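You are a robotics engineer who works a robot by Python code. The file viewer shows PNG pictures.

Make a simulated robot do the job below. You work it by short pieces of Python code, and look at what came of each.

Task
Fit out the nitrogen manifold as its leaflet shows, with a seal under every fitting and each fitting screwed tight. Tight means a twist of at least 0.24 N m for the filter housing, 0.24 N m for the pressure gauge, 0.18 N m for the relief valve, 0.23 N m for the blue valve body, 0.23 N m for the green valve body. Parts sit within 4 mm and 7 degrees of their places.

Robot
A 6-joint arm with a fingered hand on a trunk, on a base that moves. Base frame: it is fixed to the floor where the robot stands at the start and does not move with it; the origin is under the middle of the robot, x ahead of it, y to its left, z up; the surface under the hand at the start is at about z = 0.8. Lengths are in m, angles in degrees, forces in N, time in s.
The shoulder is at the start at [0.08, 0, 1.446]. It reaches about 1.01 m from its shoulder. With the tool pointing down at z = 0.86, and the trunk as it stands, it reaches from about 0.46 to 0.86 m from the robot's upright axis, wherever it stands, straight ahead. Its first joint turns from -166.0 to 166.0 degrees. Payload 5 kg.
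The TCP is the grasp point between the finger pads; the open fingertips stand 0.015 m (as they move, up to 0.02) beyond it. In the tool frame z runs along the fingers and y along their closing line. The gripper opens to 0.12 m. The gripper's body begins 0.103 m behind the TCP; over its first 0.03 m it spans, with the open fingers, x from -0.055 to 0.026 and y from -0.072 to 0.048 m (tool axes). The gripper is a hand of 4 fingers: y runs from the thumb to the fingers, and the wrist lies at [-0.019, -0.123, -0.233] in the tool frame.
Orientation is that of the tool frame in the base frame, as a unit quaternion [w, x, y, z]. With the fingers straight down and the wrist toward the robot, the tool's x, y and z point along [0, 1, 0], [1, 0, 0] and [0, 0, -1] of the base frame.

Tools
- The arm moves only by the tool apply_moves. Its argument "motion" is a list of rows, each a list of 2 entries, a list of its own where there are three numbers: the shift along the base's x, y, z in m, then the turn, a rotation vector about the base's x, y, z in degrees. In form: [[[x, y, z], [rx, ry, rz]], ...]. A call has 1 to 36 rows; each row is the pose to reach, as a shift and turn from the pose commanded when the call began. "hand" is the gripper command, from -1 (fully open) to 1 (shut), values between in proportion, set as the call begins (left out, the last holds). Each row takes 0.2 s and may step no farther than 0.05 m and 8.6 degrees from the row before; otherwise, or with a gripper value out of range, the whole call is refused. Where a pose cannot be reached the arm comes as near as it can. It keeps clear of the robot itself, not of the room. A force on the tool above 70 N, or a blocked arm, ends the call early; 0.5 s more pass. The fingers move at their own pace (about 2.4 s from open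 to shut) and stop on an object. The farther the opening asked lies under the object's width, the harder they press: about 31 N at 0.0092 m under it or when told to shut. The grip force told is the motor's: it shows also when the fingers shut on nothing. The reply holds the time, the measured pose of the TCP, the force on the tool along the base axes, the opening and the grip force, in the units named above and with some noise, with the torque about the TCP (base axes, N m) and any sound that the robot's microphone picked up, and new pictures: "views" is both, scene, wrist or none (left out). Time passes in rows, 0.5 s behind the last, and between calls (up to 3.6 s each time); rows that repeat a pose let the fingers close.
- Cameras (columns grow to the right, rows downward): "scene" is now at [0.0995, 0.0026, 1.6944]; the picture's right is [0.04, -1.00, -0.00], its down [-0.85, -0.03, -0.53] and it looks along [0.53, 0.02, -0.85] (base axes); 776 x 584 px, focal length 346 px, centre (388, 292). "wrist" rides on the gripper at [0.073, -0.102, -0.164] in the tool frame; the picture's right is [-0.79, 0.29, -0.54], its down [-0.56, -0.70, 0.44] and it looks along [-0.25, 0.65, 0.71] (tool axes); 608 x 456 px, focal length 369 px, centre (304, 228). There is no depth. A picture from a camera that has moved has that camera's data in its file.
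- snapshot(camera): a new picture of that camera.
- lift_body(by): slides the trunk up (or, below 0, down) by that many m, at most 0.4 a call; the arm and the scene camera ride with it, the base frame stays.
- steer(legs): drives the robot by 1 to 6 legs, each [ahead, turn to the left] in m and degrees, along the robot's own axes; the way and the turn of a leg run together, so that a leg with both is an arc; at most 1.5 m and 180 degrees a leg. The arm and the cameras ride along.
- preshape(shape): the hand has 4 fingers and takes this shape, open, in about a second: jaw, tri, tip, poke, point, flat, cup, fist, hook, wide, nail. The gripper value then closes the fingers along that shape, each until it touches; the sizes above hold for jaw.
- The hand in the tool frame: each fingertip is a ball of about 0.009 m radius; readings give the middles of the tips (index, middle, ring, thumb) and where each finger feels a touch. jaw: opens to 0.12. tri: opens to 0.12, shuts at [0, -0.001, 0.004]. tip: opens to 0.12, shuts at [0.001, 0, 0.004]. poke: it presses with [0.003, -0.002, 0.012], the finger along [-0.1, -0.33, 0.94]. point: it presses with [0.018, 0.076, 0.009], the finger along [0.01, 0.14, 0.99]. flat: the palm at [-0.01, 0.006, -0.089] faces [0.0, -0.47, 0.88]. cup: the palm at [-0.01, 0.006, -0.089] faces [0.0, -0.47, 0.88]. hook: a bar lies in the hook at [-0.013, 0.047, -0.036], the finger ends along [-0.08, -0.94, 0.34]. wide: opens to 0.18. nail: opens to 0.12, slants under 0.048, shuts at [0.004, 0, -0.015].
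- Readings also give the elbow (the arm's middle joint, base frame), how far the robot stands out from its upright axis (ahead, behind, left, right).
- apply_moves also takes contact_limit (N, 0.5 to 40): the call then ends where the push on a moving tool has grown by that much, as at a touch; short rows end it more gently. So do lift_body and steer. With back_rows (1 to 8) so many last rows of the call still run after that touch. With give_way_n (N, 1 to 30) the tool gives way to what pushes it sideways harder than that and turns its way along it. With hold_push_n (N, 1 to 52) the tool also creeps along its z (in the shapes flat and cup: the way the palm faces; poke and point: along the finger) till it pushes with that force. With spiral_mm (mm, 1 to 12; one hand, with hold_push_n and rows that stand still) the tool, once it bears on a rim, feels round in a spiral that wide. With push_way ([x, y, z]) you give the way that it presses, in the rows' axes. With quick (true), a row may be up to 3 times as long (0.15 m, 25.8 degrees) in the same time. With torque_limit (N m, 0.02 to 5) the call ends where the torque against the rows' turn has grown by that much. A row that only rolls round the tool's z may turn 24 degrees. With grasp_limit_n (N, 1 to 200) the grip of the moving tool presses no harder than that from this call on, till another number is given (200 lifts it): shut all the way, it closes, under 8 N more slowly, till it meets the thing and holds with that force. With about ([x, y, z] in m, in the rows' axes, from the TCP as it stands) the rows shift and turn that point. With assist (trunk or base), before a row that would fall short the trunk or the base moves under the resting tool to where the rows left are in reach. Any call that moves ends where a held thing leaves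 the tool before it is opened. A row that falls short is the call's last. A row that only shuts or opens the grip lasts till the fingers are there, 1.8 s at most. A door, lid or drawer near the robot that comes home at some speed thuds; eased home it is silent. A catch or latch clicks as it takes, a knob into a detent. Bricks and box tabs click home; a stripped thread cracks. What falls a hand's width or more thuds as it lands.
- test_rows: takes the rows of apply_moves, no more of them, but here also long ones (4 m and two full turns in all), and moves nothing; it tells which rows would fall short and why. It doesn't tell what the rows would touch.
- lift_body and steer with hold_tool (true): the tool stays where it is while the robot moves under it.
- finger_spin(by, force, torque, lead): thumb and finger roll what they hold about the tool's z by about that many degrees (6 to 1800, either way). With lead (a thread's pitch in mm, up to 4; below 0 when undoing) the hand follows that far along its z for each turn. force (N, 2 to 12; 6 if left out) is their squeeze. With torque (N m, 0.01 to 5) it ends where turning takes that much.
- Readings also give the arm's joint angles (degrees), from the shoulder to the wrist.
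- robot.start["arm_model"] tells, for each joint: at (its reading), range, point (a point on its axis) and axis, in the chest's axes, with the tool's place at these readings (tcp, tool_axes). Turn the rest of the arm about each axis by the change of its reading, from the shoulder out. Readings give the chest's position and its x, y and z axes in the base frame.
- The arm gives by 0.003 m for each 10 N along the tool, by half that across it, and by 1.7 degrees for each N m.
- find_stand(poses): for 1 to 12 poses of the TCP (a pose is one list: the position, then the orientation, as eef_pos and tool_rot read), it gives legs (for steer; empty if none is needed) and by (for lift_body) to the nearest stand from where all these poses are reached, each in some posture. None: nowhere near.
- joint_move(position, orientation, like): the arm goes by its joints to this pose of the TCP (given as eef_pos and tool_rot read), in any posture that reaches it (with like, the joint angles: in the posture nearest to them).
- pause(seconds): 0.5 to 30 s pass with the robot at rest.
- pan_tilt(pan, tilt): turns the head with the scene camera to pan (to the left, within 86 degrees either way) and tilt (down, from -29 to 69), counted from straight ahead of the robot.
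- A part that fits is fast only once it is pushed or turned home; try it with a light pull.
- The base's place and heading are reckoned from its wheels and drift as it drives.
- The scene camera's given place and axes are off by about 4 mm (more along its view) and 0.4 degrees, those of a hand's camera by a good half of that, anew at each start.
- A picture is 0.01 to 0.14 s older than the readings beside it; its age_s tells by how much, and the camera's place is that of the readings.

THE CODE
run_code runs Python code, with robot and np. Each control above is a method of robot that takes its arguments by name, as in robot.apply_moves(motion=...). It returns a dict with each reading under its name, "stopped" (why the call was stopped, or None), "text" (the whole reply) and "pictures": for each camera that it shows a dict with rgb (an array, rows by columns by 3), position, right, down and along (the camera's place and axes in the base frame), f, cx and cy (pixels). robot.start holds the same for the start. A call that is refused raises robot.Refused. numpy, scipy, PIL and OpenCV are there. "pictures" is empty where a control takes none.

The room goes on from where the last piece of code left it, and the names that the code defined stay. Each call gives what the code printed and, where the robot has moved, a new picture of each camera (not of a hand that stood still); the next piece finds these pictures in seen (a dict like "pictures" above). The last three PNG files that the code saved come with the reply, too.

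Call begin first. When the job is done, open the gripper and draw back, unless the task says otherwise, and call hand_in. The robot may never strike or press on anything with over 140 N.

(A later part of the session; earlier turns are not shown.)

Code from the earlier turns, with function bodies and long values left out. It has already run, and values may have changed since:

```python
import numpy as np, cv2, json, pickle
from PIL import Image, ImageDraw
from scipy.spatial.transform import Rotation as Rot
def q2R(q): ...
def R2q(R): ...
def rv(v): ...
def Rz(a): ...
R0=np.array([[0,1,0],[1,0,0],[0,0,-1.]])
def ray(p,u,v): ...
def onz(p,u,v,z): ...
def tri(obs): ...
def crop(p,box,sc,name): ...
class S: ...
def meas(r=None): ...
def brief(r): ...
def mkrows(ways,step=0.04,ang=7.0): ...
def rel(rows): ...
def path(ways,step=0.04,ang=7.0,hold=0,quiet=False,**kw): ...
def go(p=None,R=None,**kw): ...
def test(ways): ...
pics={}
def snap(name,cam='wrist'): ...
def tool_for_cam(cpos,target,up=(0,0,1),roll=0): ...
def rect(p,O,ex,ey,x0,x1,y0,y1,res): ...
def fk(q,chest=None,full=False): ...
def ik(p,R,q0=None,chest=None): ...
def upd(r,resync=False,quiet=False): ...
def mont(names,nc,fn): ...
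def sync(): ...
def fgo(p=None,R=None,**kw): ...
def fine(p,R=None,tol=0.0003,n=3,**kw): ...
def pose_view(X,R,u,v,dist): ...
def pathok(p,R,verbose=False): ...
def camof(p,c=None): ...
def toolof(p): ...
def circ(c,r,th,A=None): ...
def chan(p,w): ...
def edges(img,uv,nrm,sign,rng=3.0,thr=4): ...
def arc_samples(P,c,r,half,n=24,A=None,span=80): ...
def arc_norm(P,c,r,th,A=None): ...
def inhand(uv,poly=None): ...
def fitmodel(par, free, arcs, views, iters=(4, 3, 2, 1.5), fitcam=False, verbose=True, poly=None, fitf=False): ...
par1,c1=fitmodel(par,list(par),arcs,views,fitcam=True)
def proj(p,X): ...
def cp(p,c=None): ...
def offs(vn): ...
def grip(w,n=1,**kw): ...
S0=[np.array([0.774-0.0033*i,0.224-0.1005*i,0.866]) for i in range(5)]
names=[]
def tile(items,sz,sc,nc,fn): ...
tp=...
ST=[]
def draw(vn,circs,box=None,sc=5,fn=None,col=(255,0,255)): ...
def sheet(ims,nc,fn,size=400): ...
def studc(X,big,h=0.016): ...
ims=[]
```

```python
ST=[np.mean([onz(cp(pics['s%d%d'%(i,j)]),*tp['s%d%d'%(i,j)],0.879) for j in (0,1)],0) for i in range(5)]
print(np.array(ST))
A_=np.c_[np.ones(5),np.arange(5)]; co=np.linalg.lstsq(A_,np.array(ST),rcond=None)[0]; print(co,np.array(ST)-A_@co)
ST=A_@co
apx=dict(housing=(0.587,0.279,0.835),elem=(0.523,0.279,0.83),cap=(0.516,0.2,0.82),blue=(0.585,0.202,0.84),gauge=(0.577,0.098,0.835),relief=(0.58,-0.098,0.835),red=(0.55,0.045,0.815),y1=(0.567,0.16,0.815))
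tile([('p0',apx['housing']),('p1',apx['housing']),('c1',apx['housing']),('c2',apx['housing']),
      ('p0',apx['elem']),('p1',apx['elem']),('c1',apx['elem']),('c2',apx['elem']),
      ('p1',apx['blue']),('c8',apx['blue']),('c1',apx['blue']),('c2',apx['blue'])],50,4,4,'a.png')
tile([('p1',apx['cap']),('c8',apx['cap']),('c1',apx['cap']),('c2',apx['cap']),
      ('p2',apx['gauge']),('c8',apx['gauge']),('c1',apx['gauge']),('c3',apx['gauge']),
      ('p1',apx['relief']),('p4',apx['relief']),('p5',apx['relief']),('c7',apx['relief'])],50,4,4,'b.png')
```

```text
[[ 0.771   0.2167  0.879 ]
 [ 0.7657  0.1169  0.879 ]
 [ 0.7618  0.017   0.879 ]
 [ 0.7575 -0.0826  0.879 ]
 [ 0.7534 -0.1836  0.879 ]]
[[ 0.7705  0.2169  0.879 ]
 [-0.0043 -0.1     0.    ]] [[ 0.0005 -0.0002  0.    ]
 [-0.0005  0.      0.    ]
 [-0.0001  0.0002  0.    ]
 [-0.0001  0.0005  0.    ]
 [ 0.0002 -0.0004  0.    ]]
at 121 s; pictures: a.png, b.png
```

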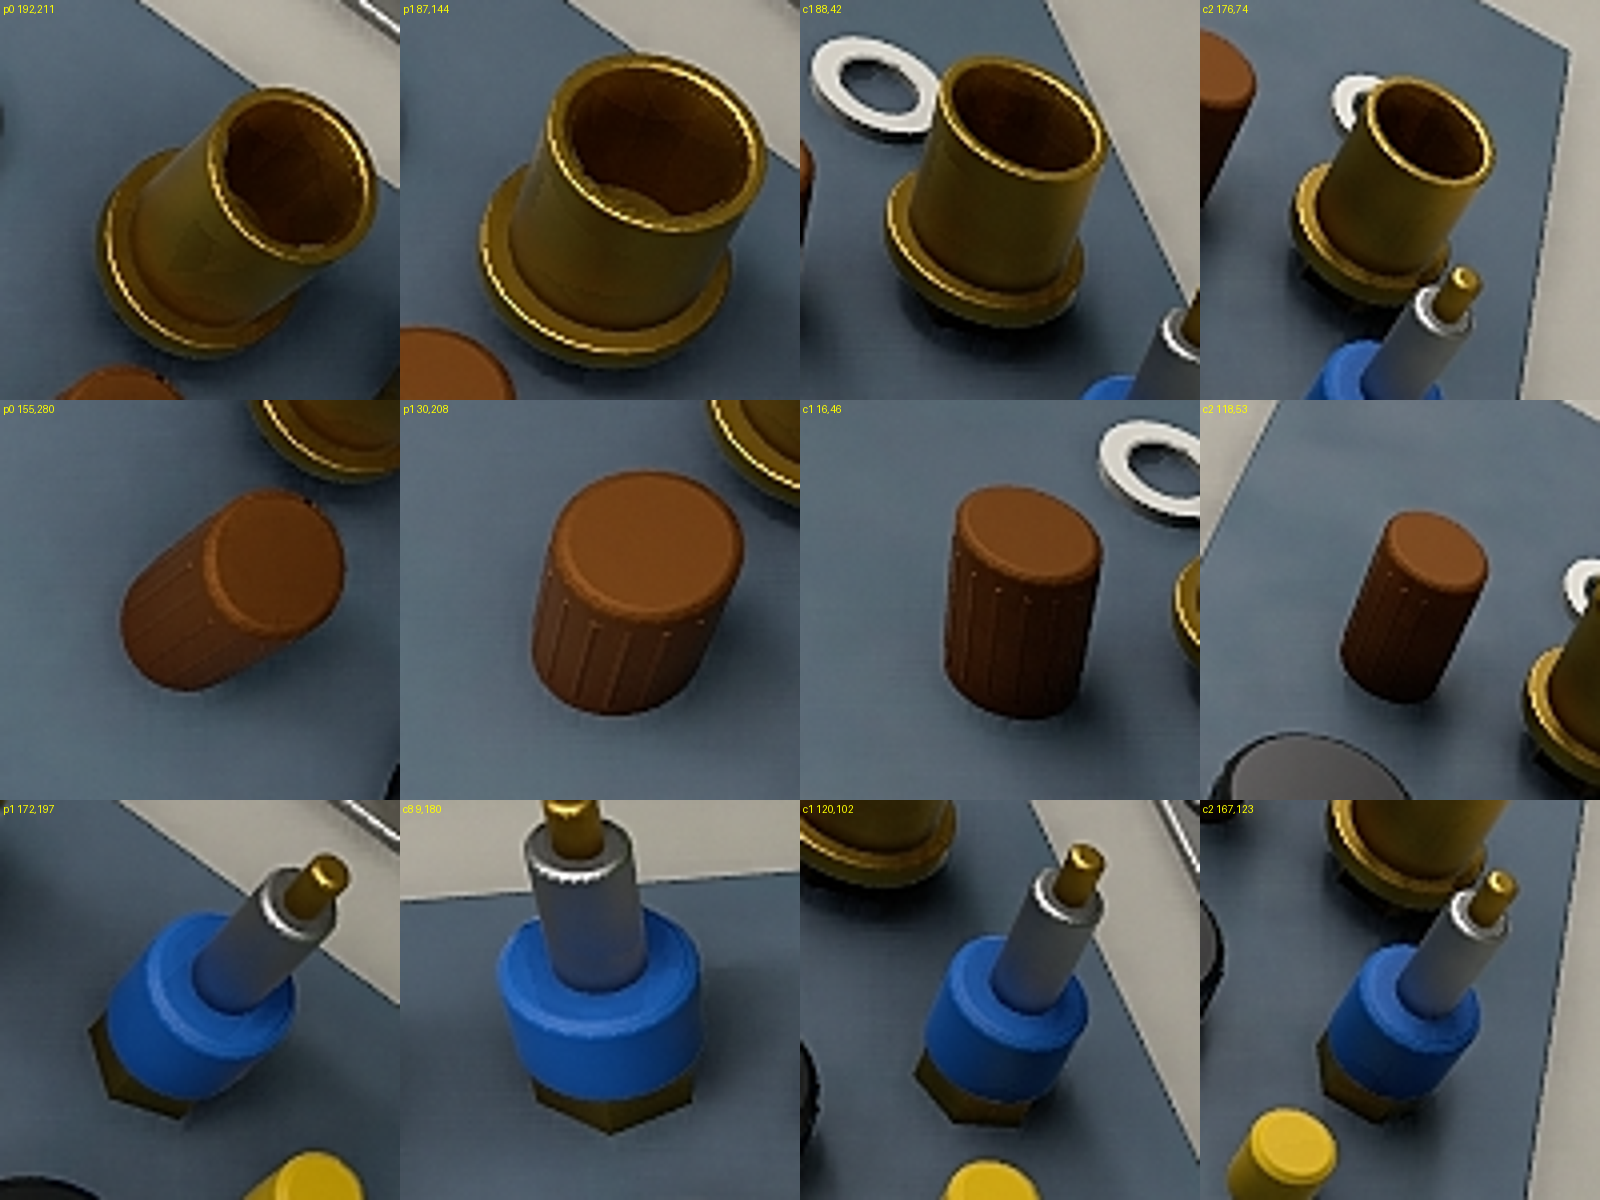

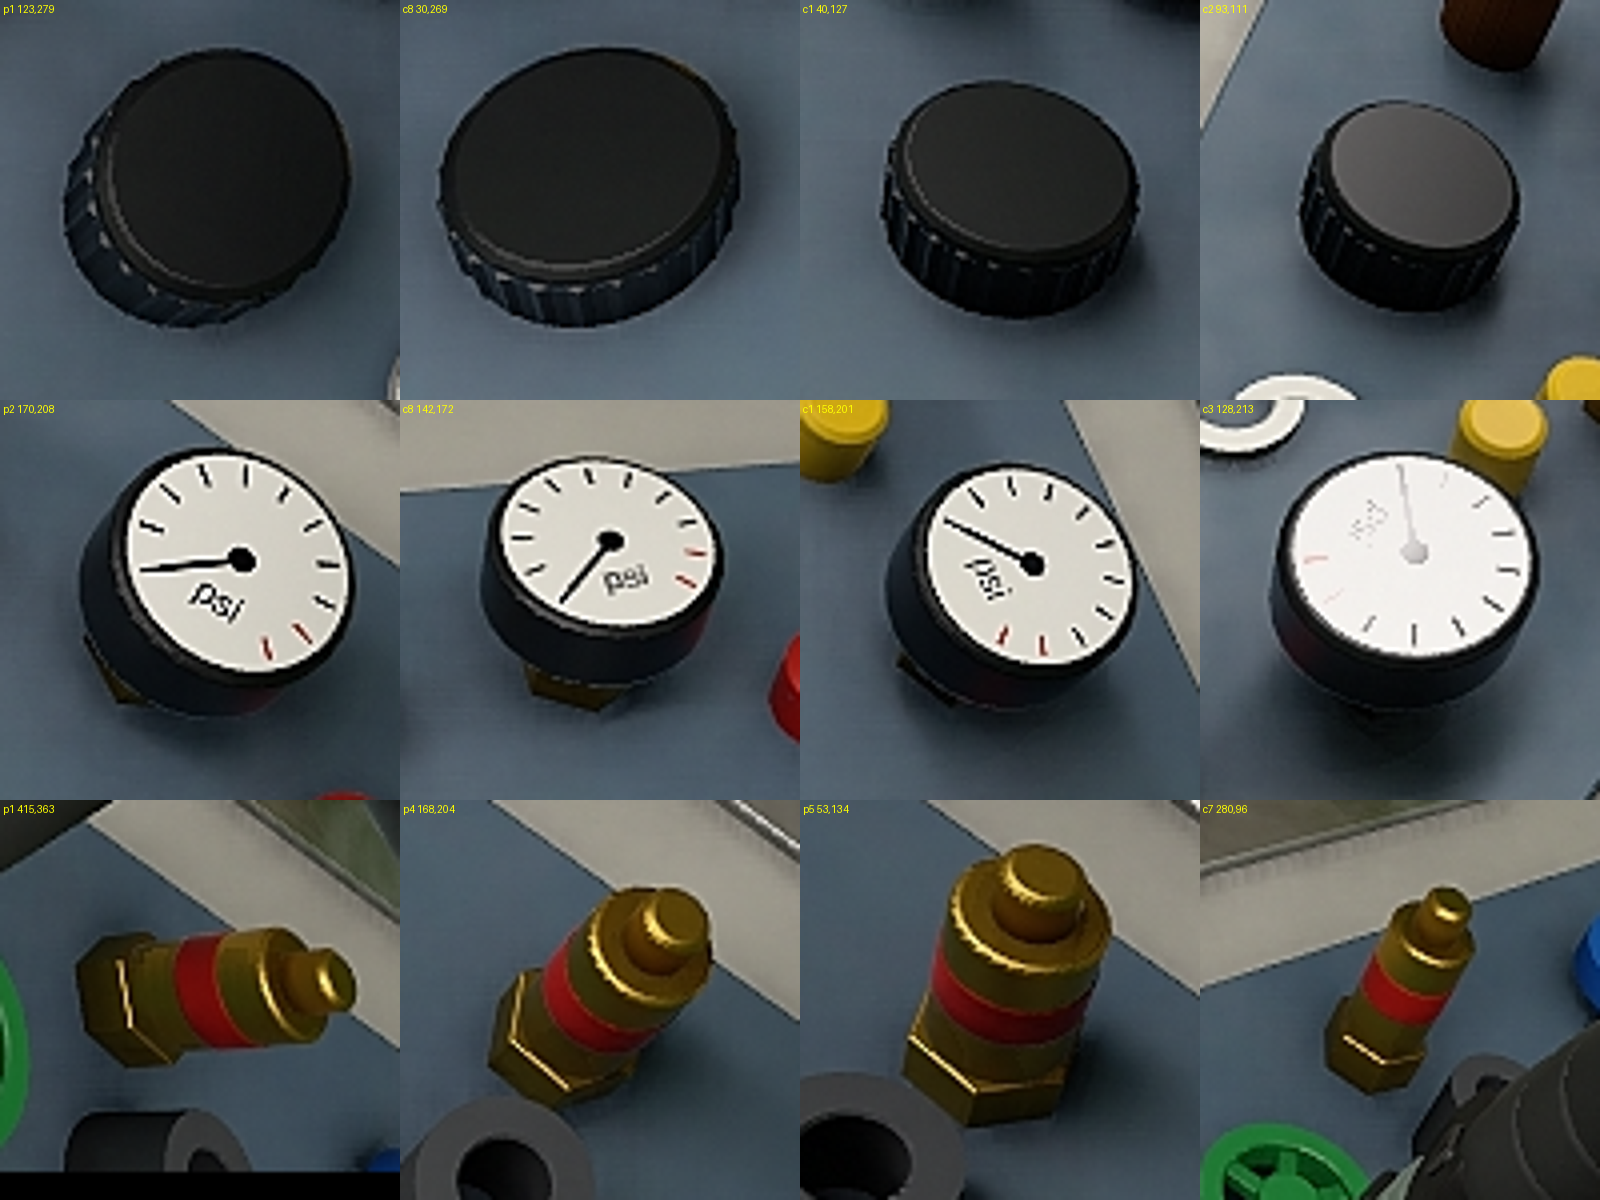

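```python
def T(*o): 
    X,e=tri([(cp(pics[v]),u,w) for v,u,w in o]); print(X,np.round(e,1).tolist()); return X
top={}
top['housing']=T(('p0',265,254.8),('p1',151.3,179.5),('c1',143.3,72),('c2',233.5,106.5))
top['elem']=T(('p0',224.5,319.5),('p1',92.3,243),('c1',73.5,79.3),('c2',177.3,89.8))
top['blue']=T(('p1',254,214.8),('c1',191.5,116.3),('c2',242.3,144))
top['cap']=T(('p1',180.5,320),('c8',77.5,308.3),('c1',93.5,168.8),('c2',148,154.8))
top['relief']=T(('p1',500.3,408),('p4',238.3,232.5),('p5',114,152),('c7',342.8,122))
top['gauge']=np.array([par1['dx'],par1['dy'],par1['dz']])
prof=dict(housing=[(0,19),(0,15),(40,19),(40,24),(46,24),(62,16)],elem=[(0,12),(2,14),(50,14)],blue=[(0,3),(12,7),(44,7),(44,16),(64,16),(78,16)],cap=[(0,22),(3,24.5),(24,24.5)],relief=[(0,5),(12,6.5),(12,13),(50,13),(64,14)],gauge=[(0,23),(1.5,25.5),(20,25.5),(46,14)])
def pc(n,X=None): 
    X=top[n] if X is None else X
    return [(X-[0,0,d/1000],r/1000) for d,r in prof[n]]
ims=[]
for n,vs in dict(housing=('p0','p1','c1','c2'),elem=('p0','p1','c1','c2'),blue=('p1','c8','c1','c2')).items():
    ims+=[draw(v,pc(n)) for v in vs]
sheet(ims,4,'a.png',420)
ims=[]
for n,vs in dict(cap=('p1','c8','c1','c2'),gauge=('p2','c8','c1','c3'),relief=('p1','p4','p5','c7')).items():
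    ims+=[draw(v,pc(n)) for v in vs]
sheet(ims,4,'b.png',420)
```

```text
[0.5818 0.2727 0.869 ] [[-0.2, 0.1], [-0.1, 0.4], [0.6, -0.3], [-0.1, -0.0]]
[0.5257 0.2755 0.8552] [[-0.7, 1.0], [0.3, 0.6], [0.6, -0.5], [0.4, 0.1]]
[0.5881 0.2009 0.8939] [[-0.2, 0.4], [0.1, 0.3], [0.3, -0.3]]
[0.5185 0.2003 0.8326] [[-0.6, 1.5], [0.7, 1.5], [1.7, -0.5], [1.1, -0.3]]
[ 0.5814 -0.0974  0.8737] [[-0.1, 0.1], [0.2, -0.3], [-0.9, 1.1], [-0.1, -0.7]]
at 121 s; pictures: a.png, b.png
```

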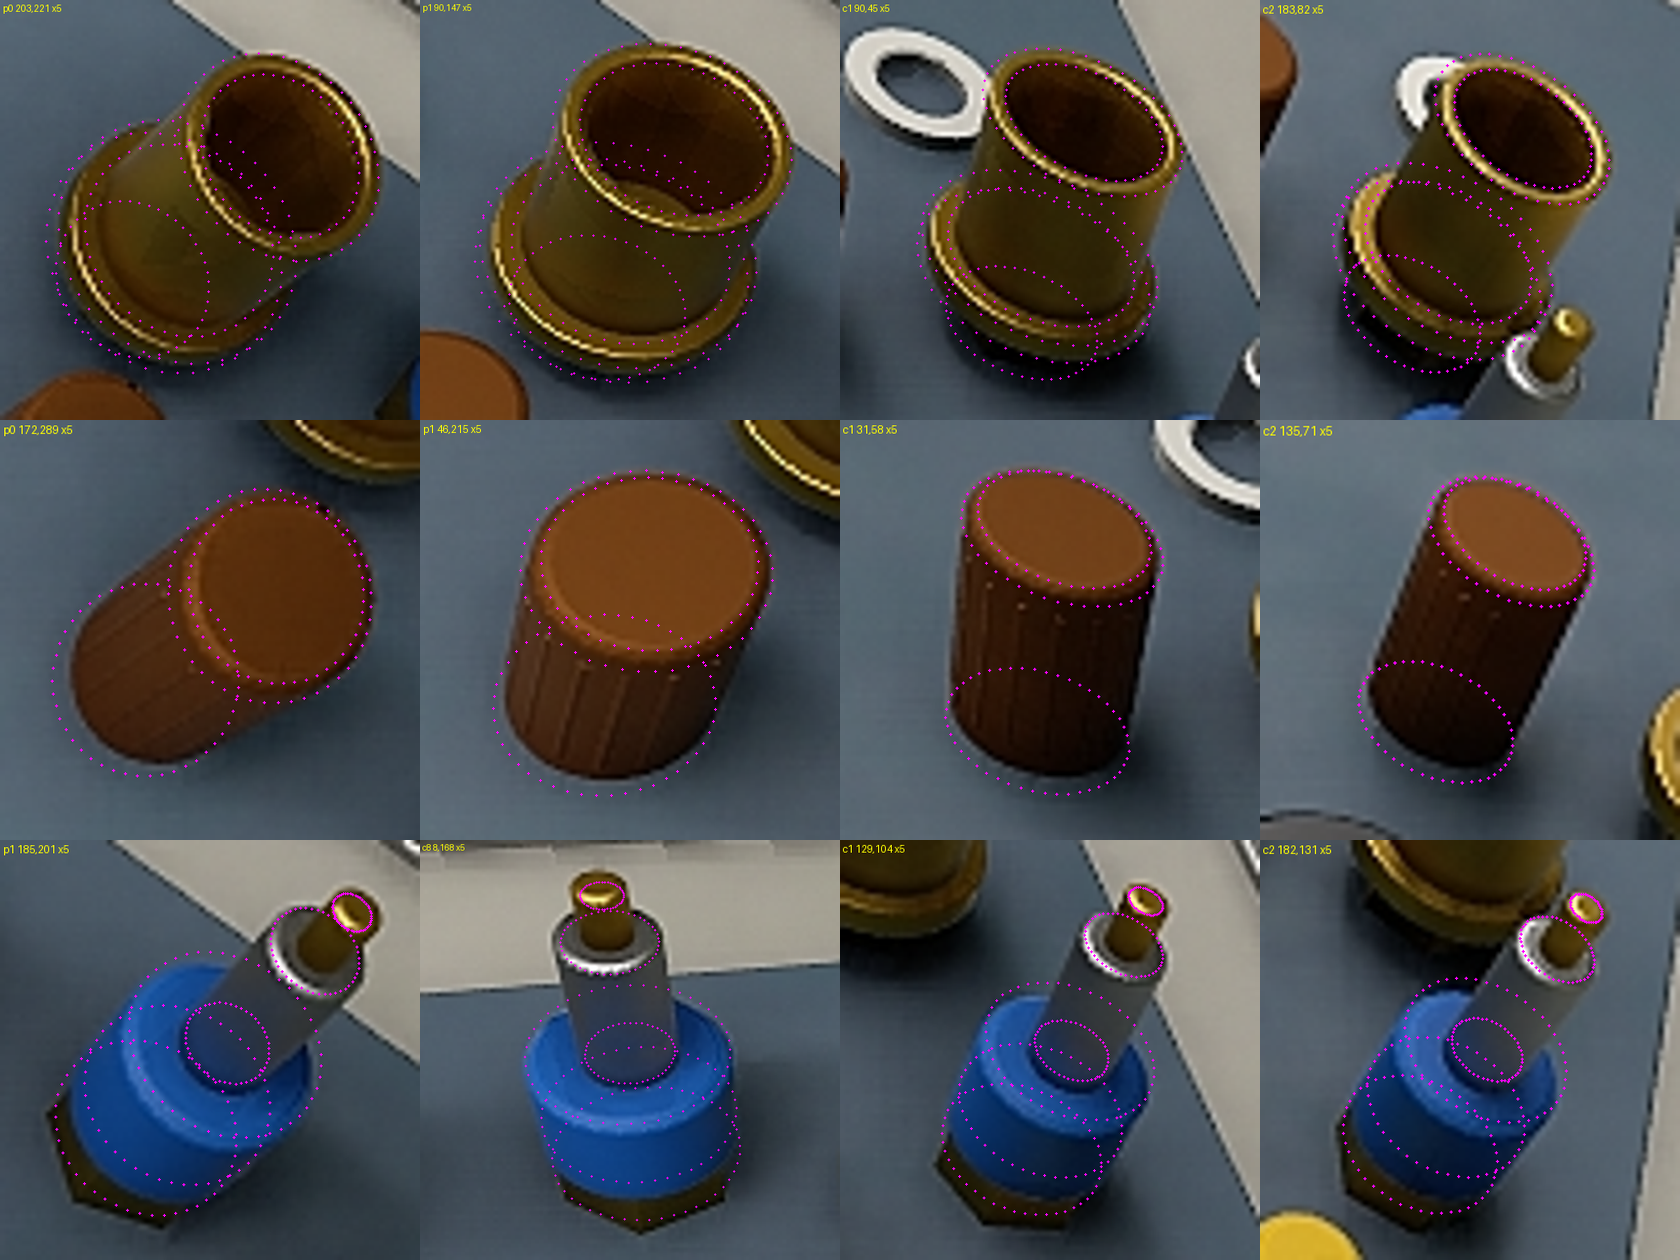

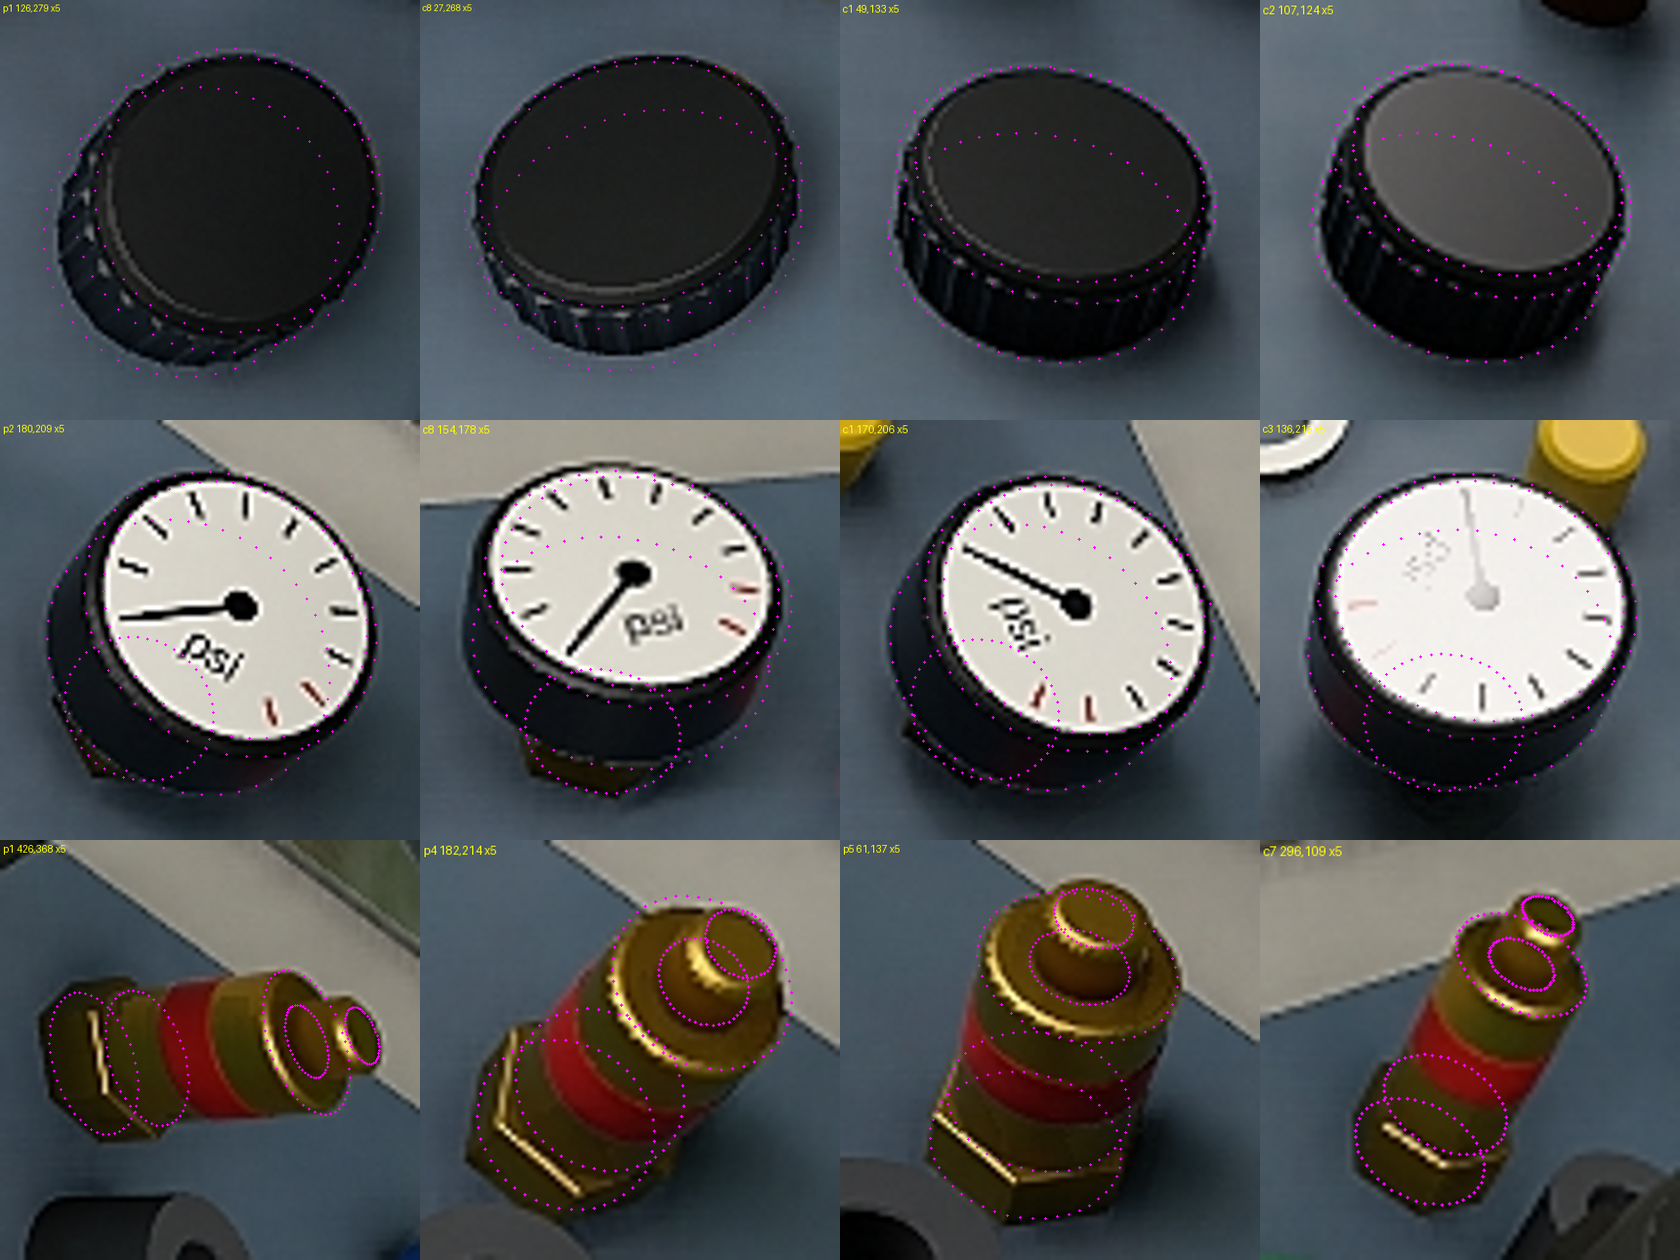

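```python
fgo([0.68,-0.1,1.08],R0,quiet=True)
upd(robot.preshape(shape='nail'),quiet=True); grip(0.042)
C=np.array(seen['scene']['position']); print(C)
import itertools
cands=[]
for P in ([0.55,0.1,1.25],[0.55,-0.1,1.25],[0.5,0.2,1.3],[0.5,-0.2,1.3]):
    P=np.array(P); d=P-C; d/=np.linalg.norm(d)
    for nm,ax,sg in (('+x',0,1),('-x',0,-1),('+y',1,1),('-y',1,-1),('z',2,-1)):
        for a in range(0,360,30):
            u=np.cross(d,[0,0,1]);u/=np.linalg.norm(u);v=np.cross(d,u)
            e1=np.cos(np.radians(a))*u+np.sin(np.radians(a))*v
            R=np.zeros((3,3));R[:,ax]=d*sg;R[:,(ax+1)%3]=e1;R[:,(ax+2)%3]=np.cross(d*sg,e1)
            ang=Rot.from_matrix(R@R0.T).magnitude()*57.3
            if ang>130: continue
            q,e=ik(P,R)
            if e<1 and pathok(P,R): cands.append((nm,P,R)); print(len(cands)-1,nm,P,a,round(ang),q.round(0))
```

```text
[0.0992 0.0027 1.6349]
0 +x [0.55 0.1  1.25] 240 113 [ -35.   -1.    0.  117. -128.  -49.   28.]
1 +x [0.55 0.1  1.25] 270 96 [ -43.   16.    0.  109. -116.  -78.   10.]
2 +x [0.55 0.1  1.25] 300 84 [ -41.   34.    0.   98. -111. -104.    4.]
3 -x [0.55 0.1  1.25] 240 100 [  16.   36.    0.   90.  109. -105.  -10.]
4 -x [0.55 0.1  1.25] 270 106 [ 17.  18.   0. 101. 116. -80. -16.]
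5 -x [0.55 0.1  1.25] 300 117 [ 10.   2.   0. 110. 131. -51. -34.]
6 +y [0.55 0.1  1.25] 330 128 [ -45.   16.    0.  127.  -77.  -86. -102.]
7 +x [ 0.55 -0.1   1.25] 240 117 [ -12.   -1.    0.  117. -128.  -50.   27.]
8 +x [ 0.55 -0.1   1.25] 270 106 [ -19.   17.    0.  108. -116.  -79.   10.]
9 +x [ 0.55 -0.1   1.25] 300 100 [ -17.   35.    0.   97. -111. -105.    4.]
10 -x [ 0.55 -0.1   1.25] 240 84 [  40.   35.    0.   91.  108. -105.  -10.]
11 -x [ 0.55 -0.1   1.25] 270 96 [ 41.  18.   0. 102. 115. -79. -16.]
12 -x [ 0.55 -0.1   1.25] 300 113 [ 33.   1.   0. 110. 132. -50. -35.]
13 +y [ 0.55 -0.1   1.25] 210 129 [ 44.  10.   0. 131.  76. -84. 100.]
14 +x [0.5 0.2 1.3] 240 114 [ -49.    0.    0.  123. -126.  -45.   23.]
15 +x [0.5 0.2 1.3] 270 93 [ -57.   18.    0.  115. -116.  -75.    6.]
16 +x [0.5 0.2 1.3] 300 77 [ -56.   37.    0.  103. -113. -101.   -1.]
17 -x [0.5 0.2 1.3] 240 111 [   3.   39.    0.   95.  112. -104.   -6.]
18 -x [0.5 0.2 1.3] 270 114 [  4.  20.   0. 107. 117. -78. -11.]
19 -x [0.5 0.2 1.3] 300 122 [ -3.   3.   0. 116. 130. -48. -29.]
20 +x [ 0.5 -0.2  1.3] 240 123 [   1.    1.    0.  122. -127.  -47.   22.]
21 +x [ 0.5 -0.2  1.3] 270 114 [  -6.   19.    0.  113. -117.  -77.    6.]
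22 +x [ 0.5 -0.2  1.3] 300 111 [  -4.   38.    0.  101. -115. -103.   -0.]
23 -x [ 0.5 -0.2  1.3] 240 77 [  54.   38.    0.   97.  111. -102.   -5.]
24 -x [ 0.5 -0.2  1.3] 270 93 [ 55.  19.   0. 108. 116. -76. -12.]
25 -x [ 0.5 -0.2  1.3] 300 114 [ 47.   2.   0. 117. 130. -46. -31.]
at 126 s; pictures: scene, wrist
```

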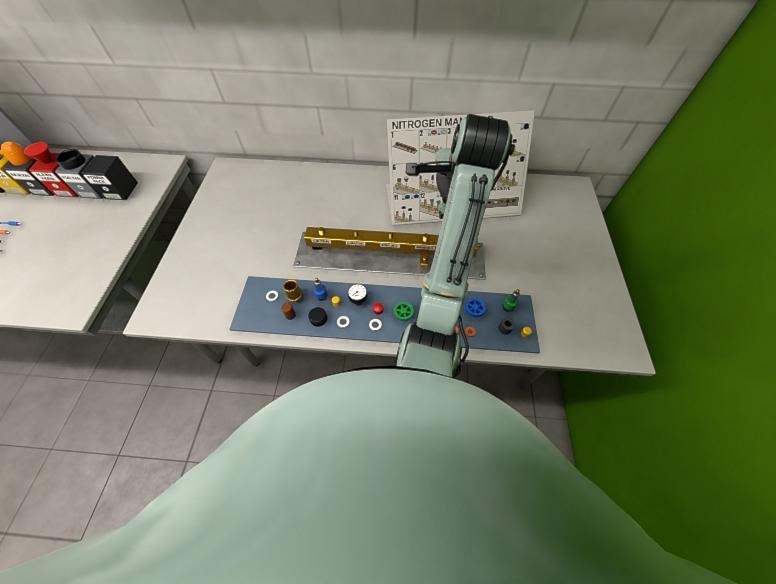

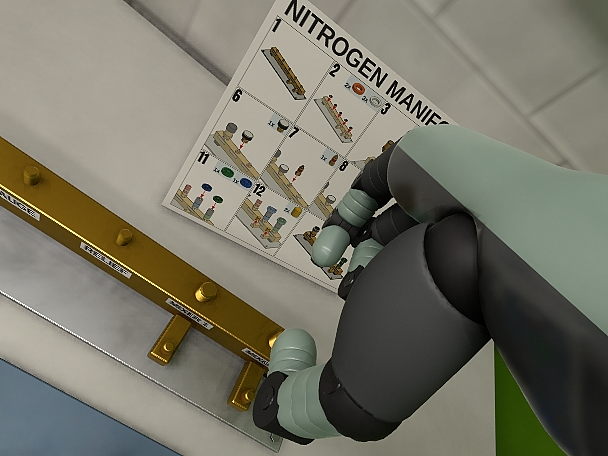

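```python
def sideview(name,ax,lim=((-0.1,0.1),(-0.13,0.03))):
    p=pics[name]; Pt,Rt=p['tcp']; e1=Rt[:,1] if ax==0 else Rt[:,0]
    im=rect(p,Pt,e1,-Rt[:,2],lim[0][0],lim[0][1],-lim[1][1],-lim[1][0],0.0003)
    im=Image.fromarray(im); d=ImageDraw.Draw(im)
    for a in np.arange(lim[0][0],lim[0][1],0.02):
        for b in np.arange(-0.12,0.03,0.02):
            u,v=(a-lim[0][0])/0.0003,(b-lim[1][0])/0.0003; d.ellipse((u-2,v-2,u+2,v+2),fill=(255,0,0) if abs(a)<1e-6 or abs(b)<1e-6 else (255,255,0))
    d.text((3,3),name,fill=(255,0,0)); return np.array(im)
nm,P,R=cands[23]; print(test([(P,R)]))
fgo(P,R,hold=2)
upd(robot.pan_tilt(pan=-20,tilt=38),quiet=True)
snap('h_nail','scene'); ims=[sideview('h_nail',0)]
grip(0.03); snap('h_nail30','scene'); ims+=[sideview('h_nail30',0)]
upd(robot.preshape(shape='tip'),quiet=True); grip(0.035); snap('h_tip','scene'); ims+=[sideview('h_tip',0)]
upd(robot.preshape(shape='tri'),quiet=True); grip(0.035); snap('h_tri','scene'); ims+=[sideview('h_tri',0)]
Image.fromarray(np.vstack([np.hstack(ims[:2]),np.hstack(ims[2:])])).save('a.png')
```

```text
every row is in reach
fingertips at the last pose, as now bent (base frame): [[0.516, -0.205, 1.329], [0.498, -0.255, 1.313], [0.509, -0.273, 1.301], [0.474, -0.22, 1.288]]
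t=128.9 p [ 0.4974 -0.2007  1.3022] dR [ 59.8 -32.5  36.7] F [0.4, 0.1, 0.2] T [-0.05, 0.02, 0.01] open 0.0418 ff 0.0 stop: None
   | mean force: [-0.47, -0.23, 0.57]
   | joints allow a turn about the tool's z of: [60.0, -40.0]
at 138 s; pictures: scene, wrist, a.png
```

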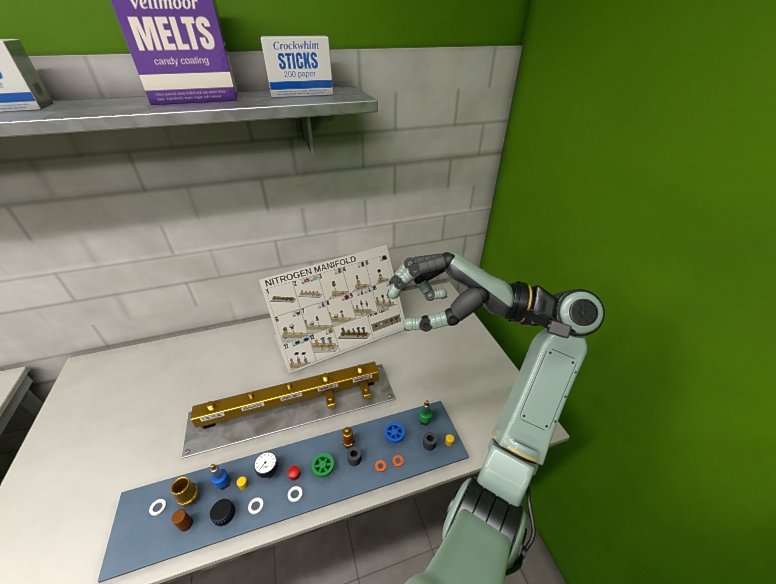

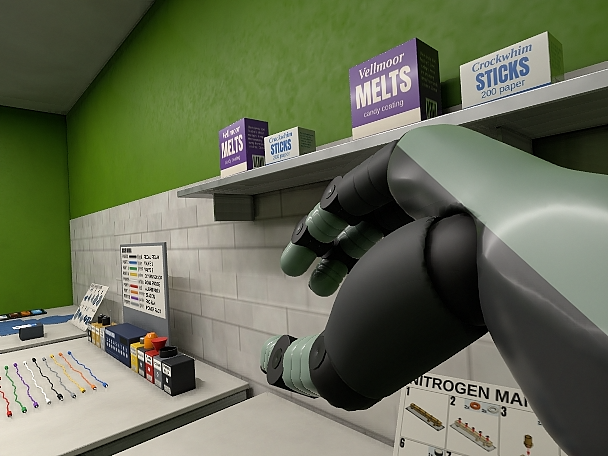

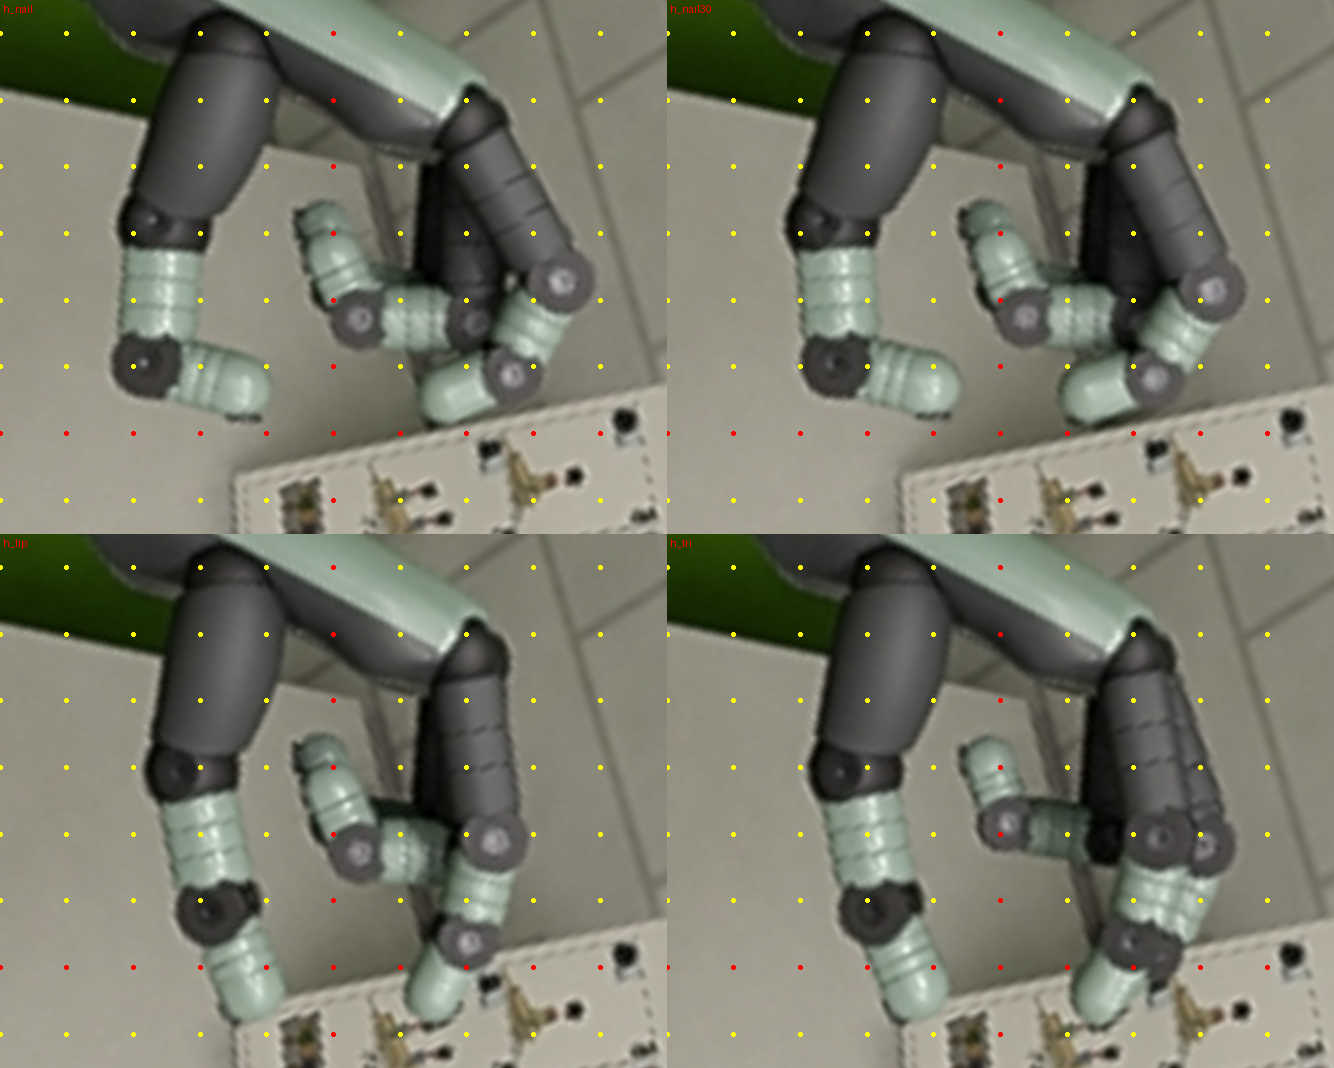

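```python
fgo([0.66,-0.1,1.05],R0,quiet=True)
upd(robot.pan_tilt(pan=0,tilt=55),quiet=True)
apx.update(gw=(0.546,-0.023,0.818),bw=(0.563,-0.217,0.818),sl1=(0.533,-0.099,0.825),sl2=(0.51,-0.295,0.825),y2=(0.497,-0.344,0.818),green=(0.578,-0.315,0.845))
tile([('p3',apx['red']),('c2',apx['red']),('c8',apx['red']),('p4',apx['red']),
      ('p2',apx['y1']),('c1',apx['y1']),('c8',apx['y1']),('c3',apx['y1']),
      ('p6',apx['y2']),('p7',apx['y2']),('p6',apx['sl2']),('p7',apx['sl2']),
      ('p4',apx['sl1']),('p5',apx['sl1']),('p2',apx['sl1']),('c7',apx['sl1'])],40,5,4,'a.png')
tile([('p3',apx['gw']),('p4',apx['gw']),('c8',apx['gw']),('c6',apx['gw']),
      ('p5',apx['bw']),('p6',apx['bw']),('p2',apx['bw']),('c5',apx['bw']),
      ('p3',apx['green']),('p6',apx['green']),('p7',apx['green']),('c7',apx['green'])],50,4,4,'b.png')
```

```text
at 142 s; pictures: scene, wrist, a.png, b.png
```

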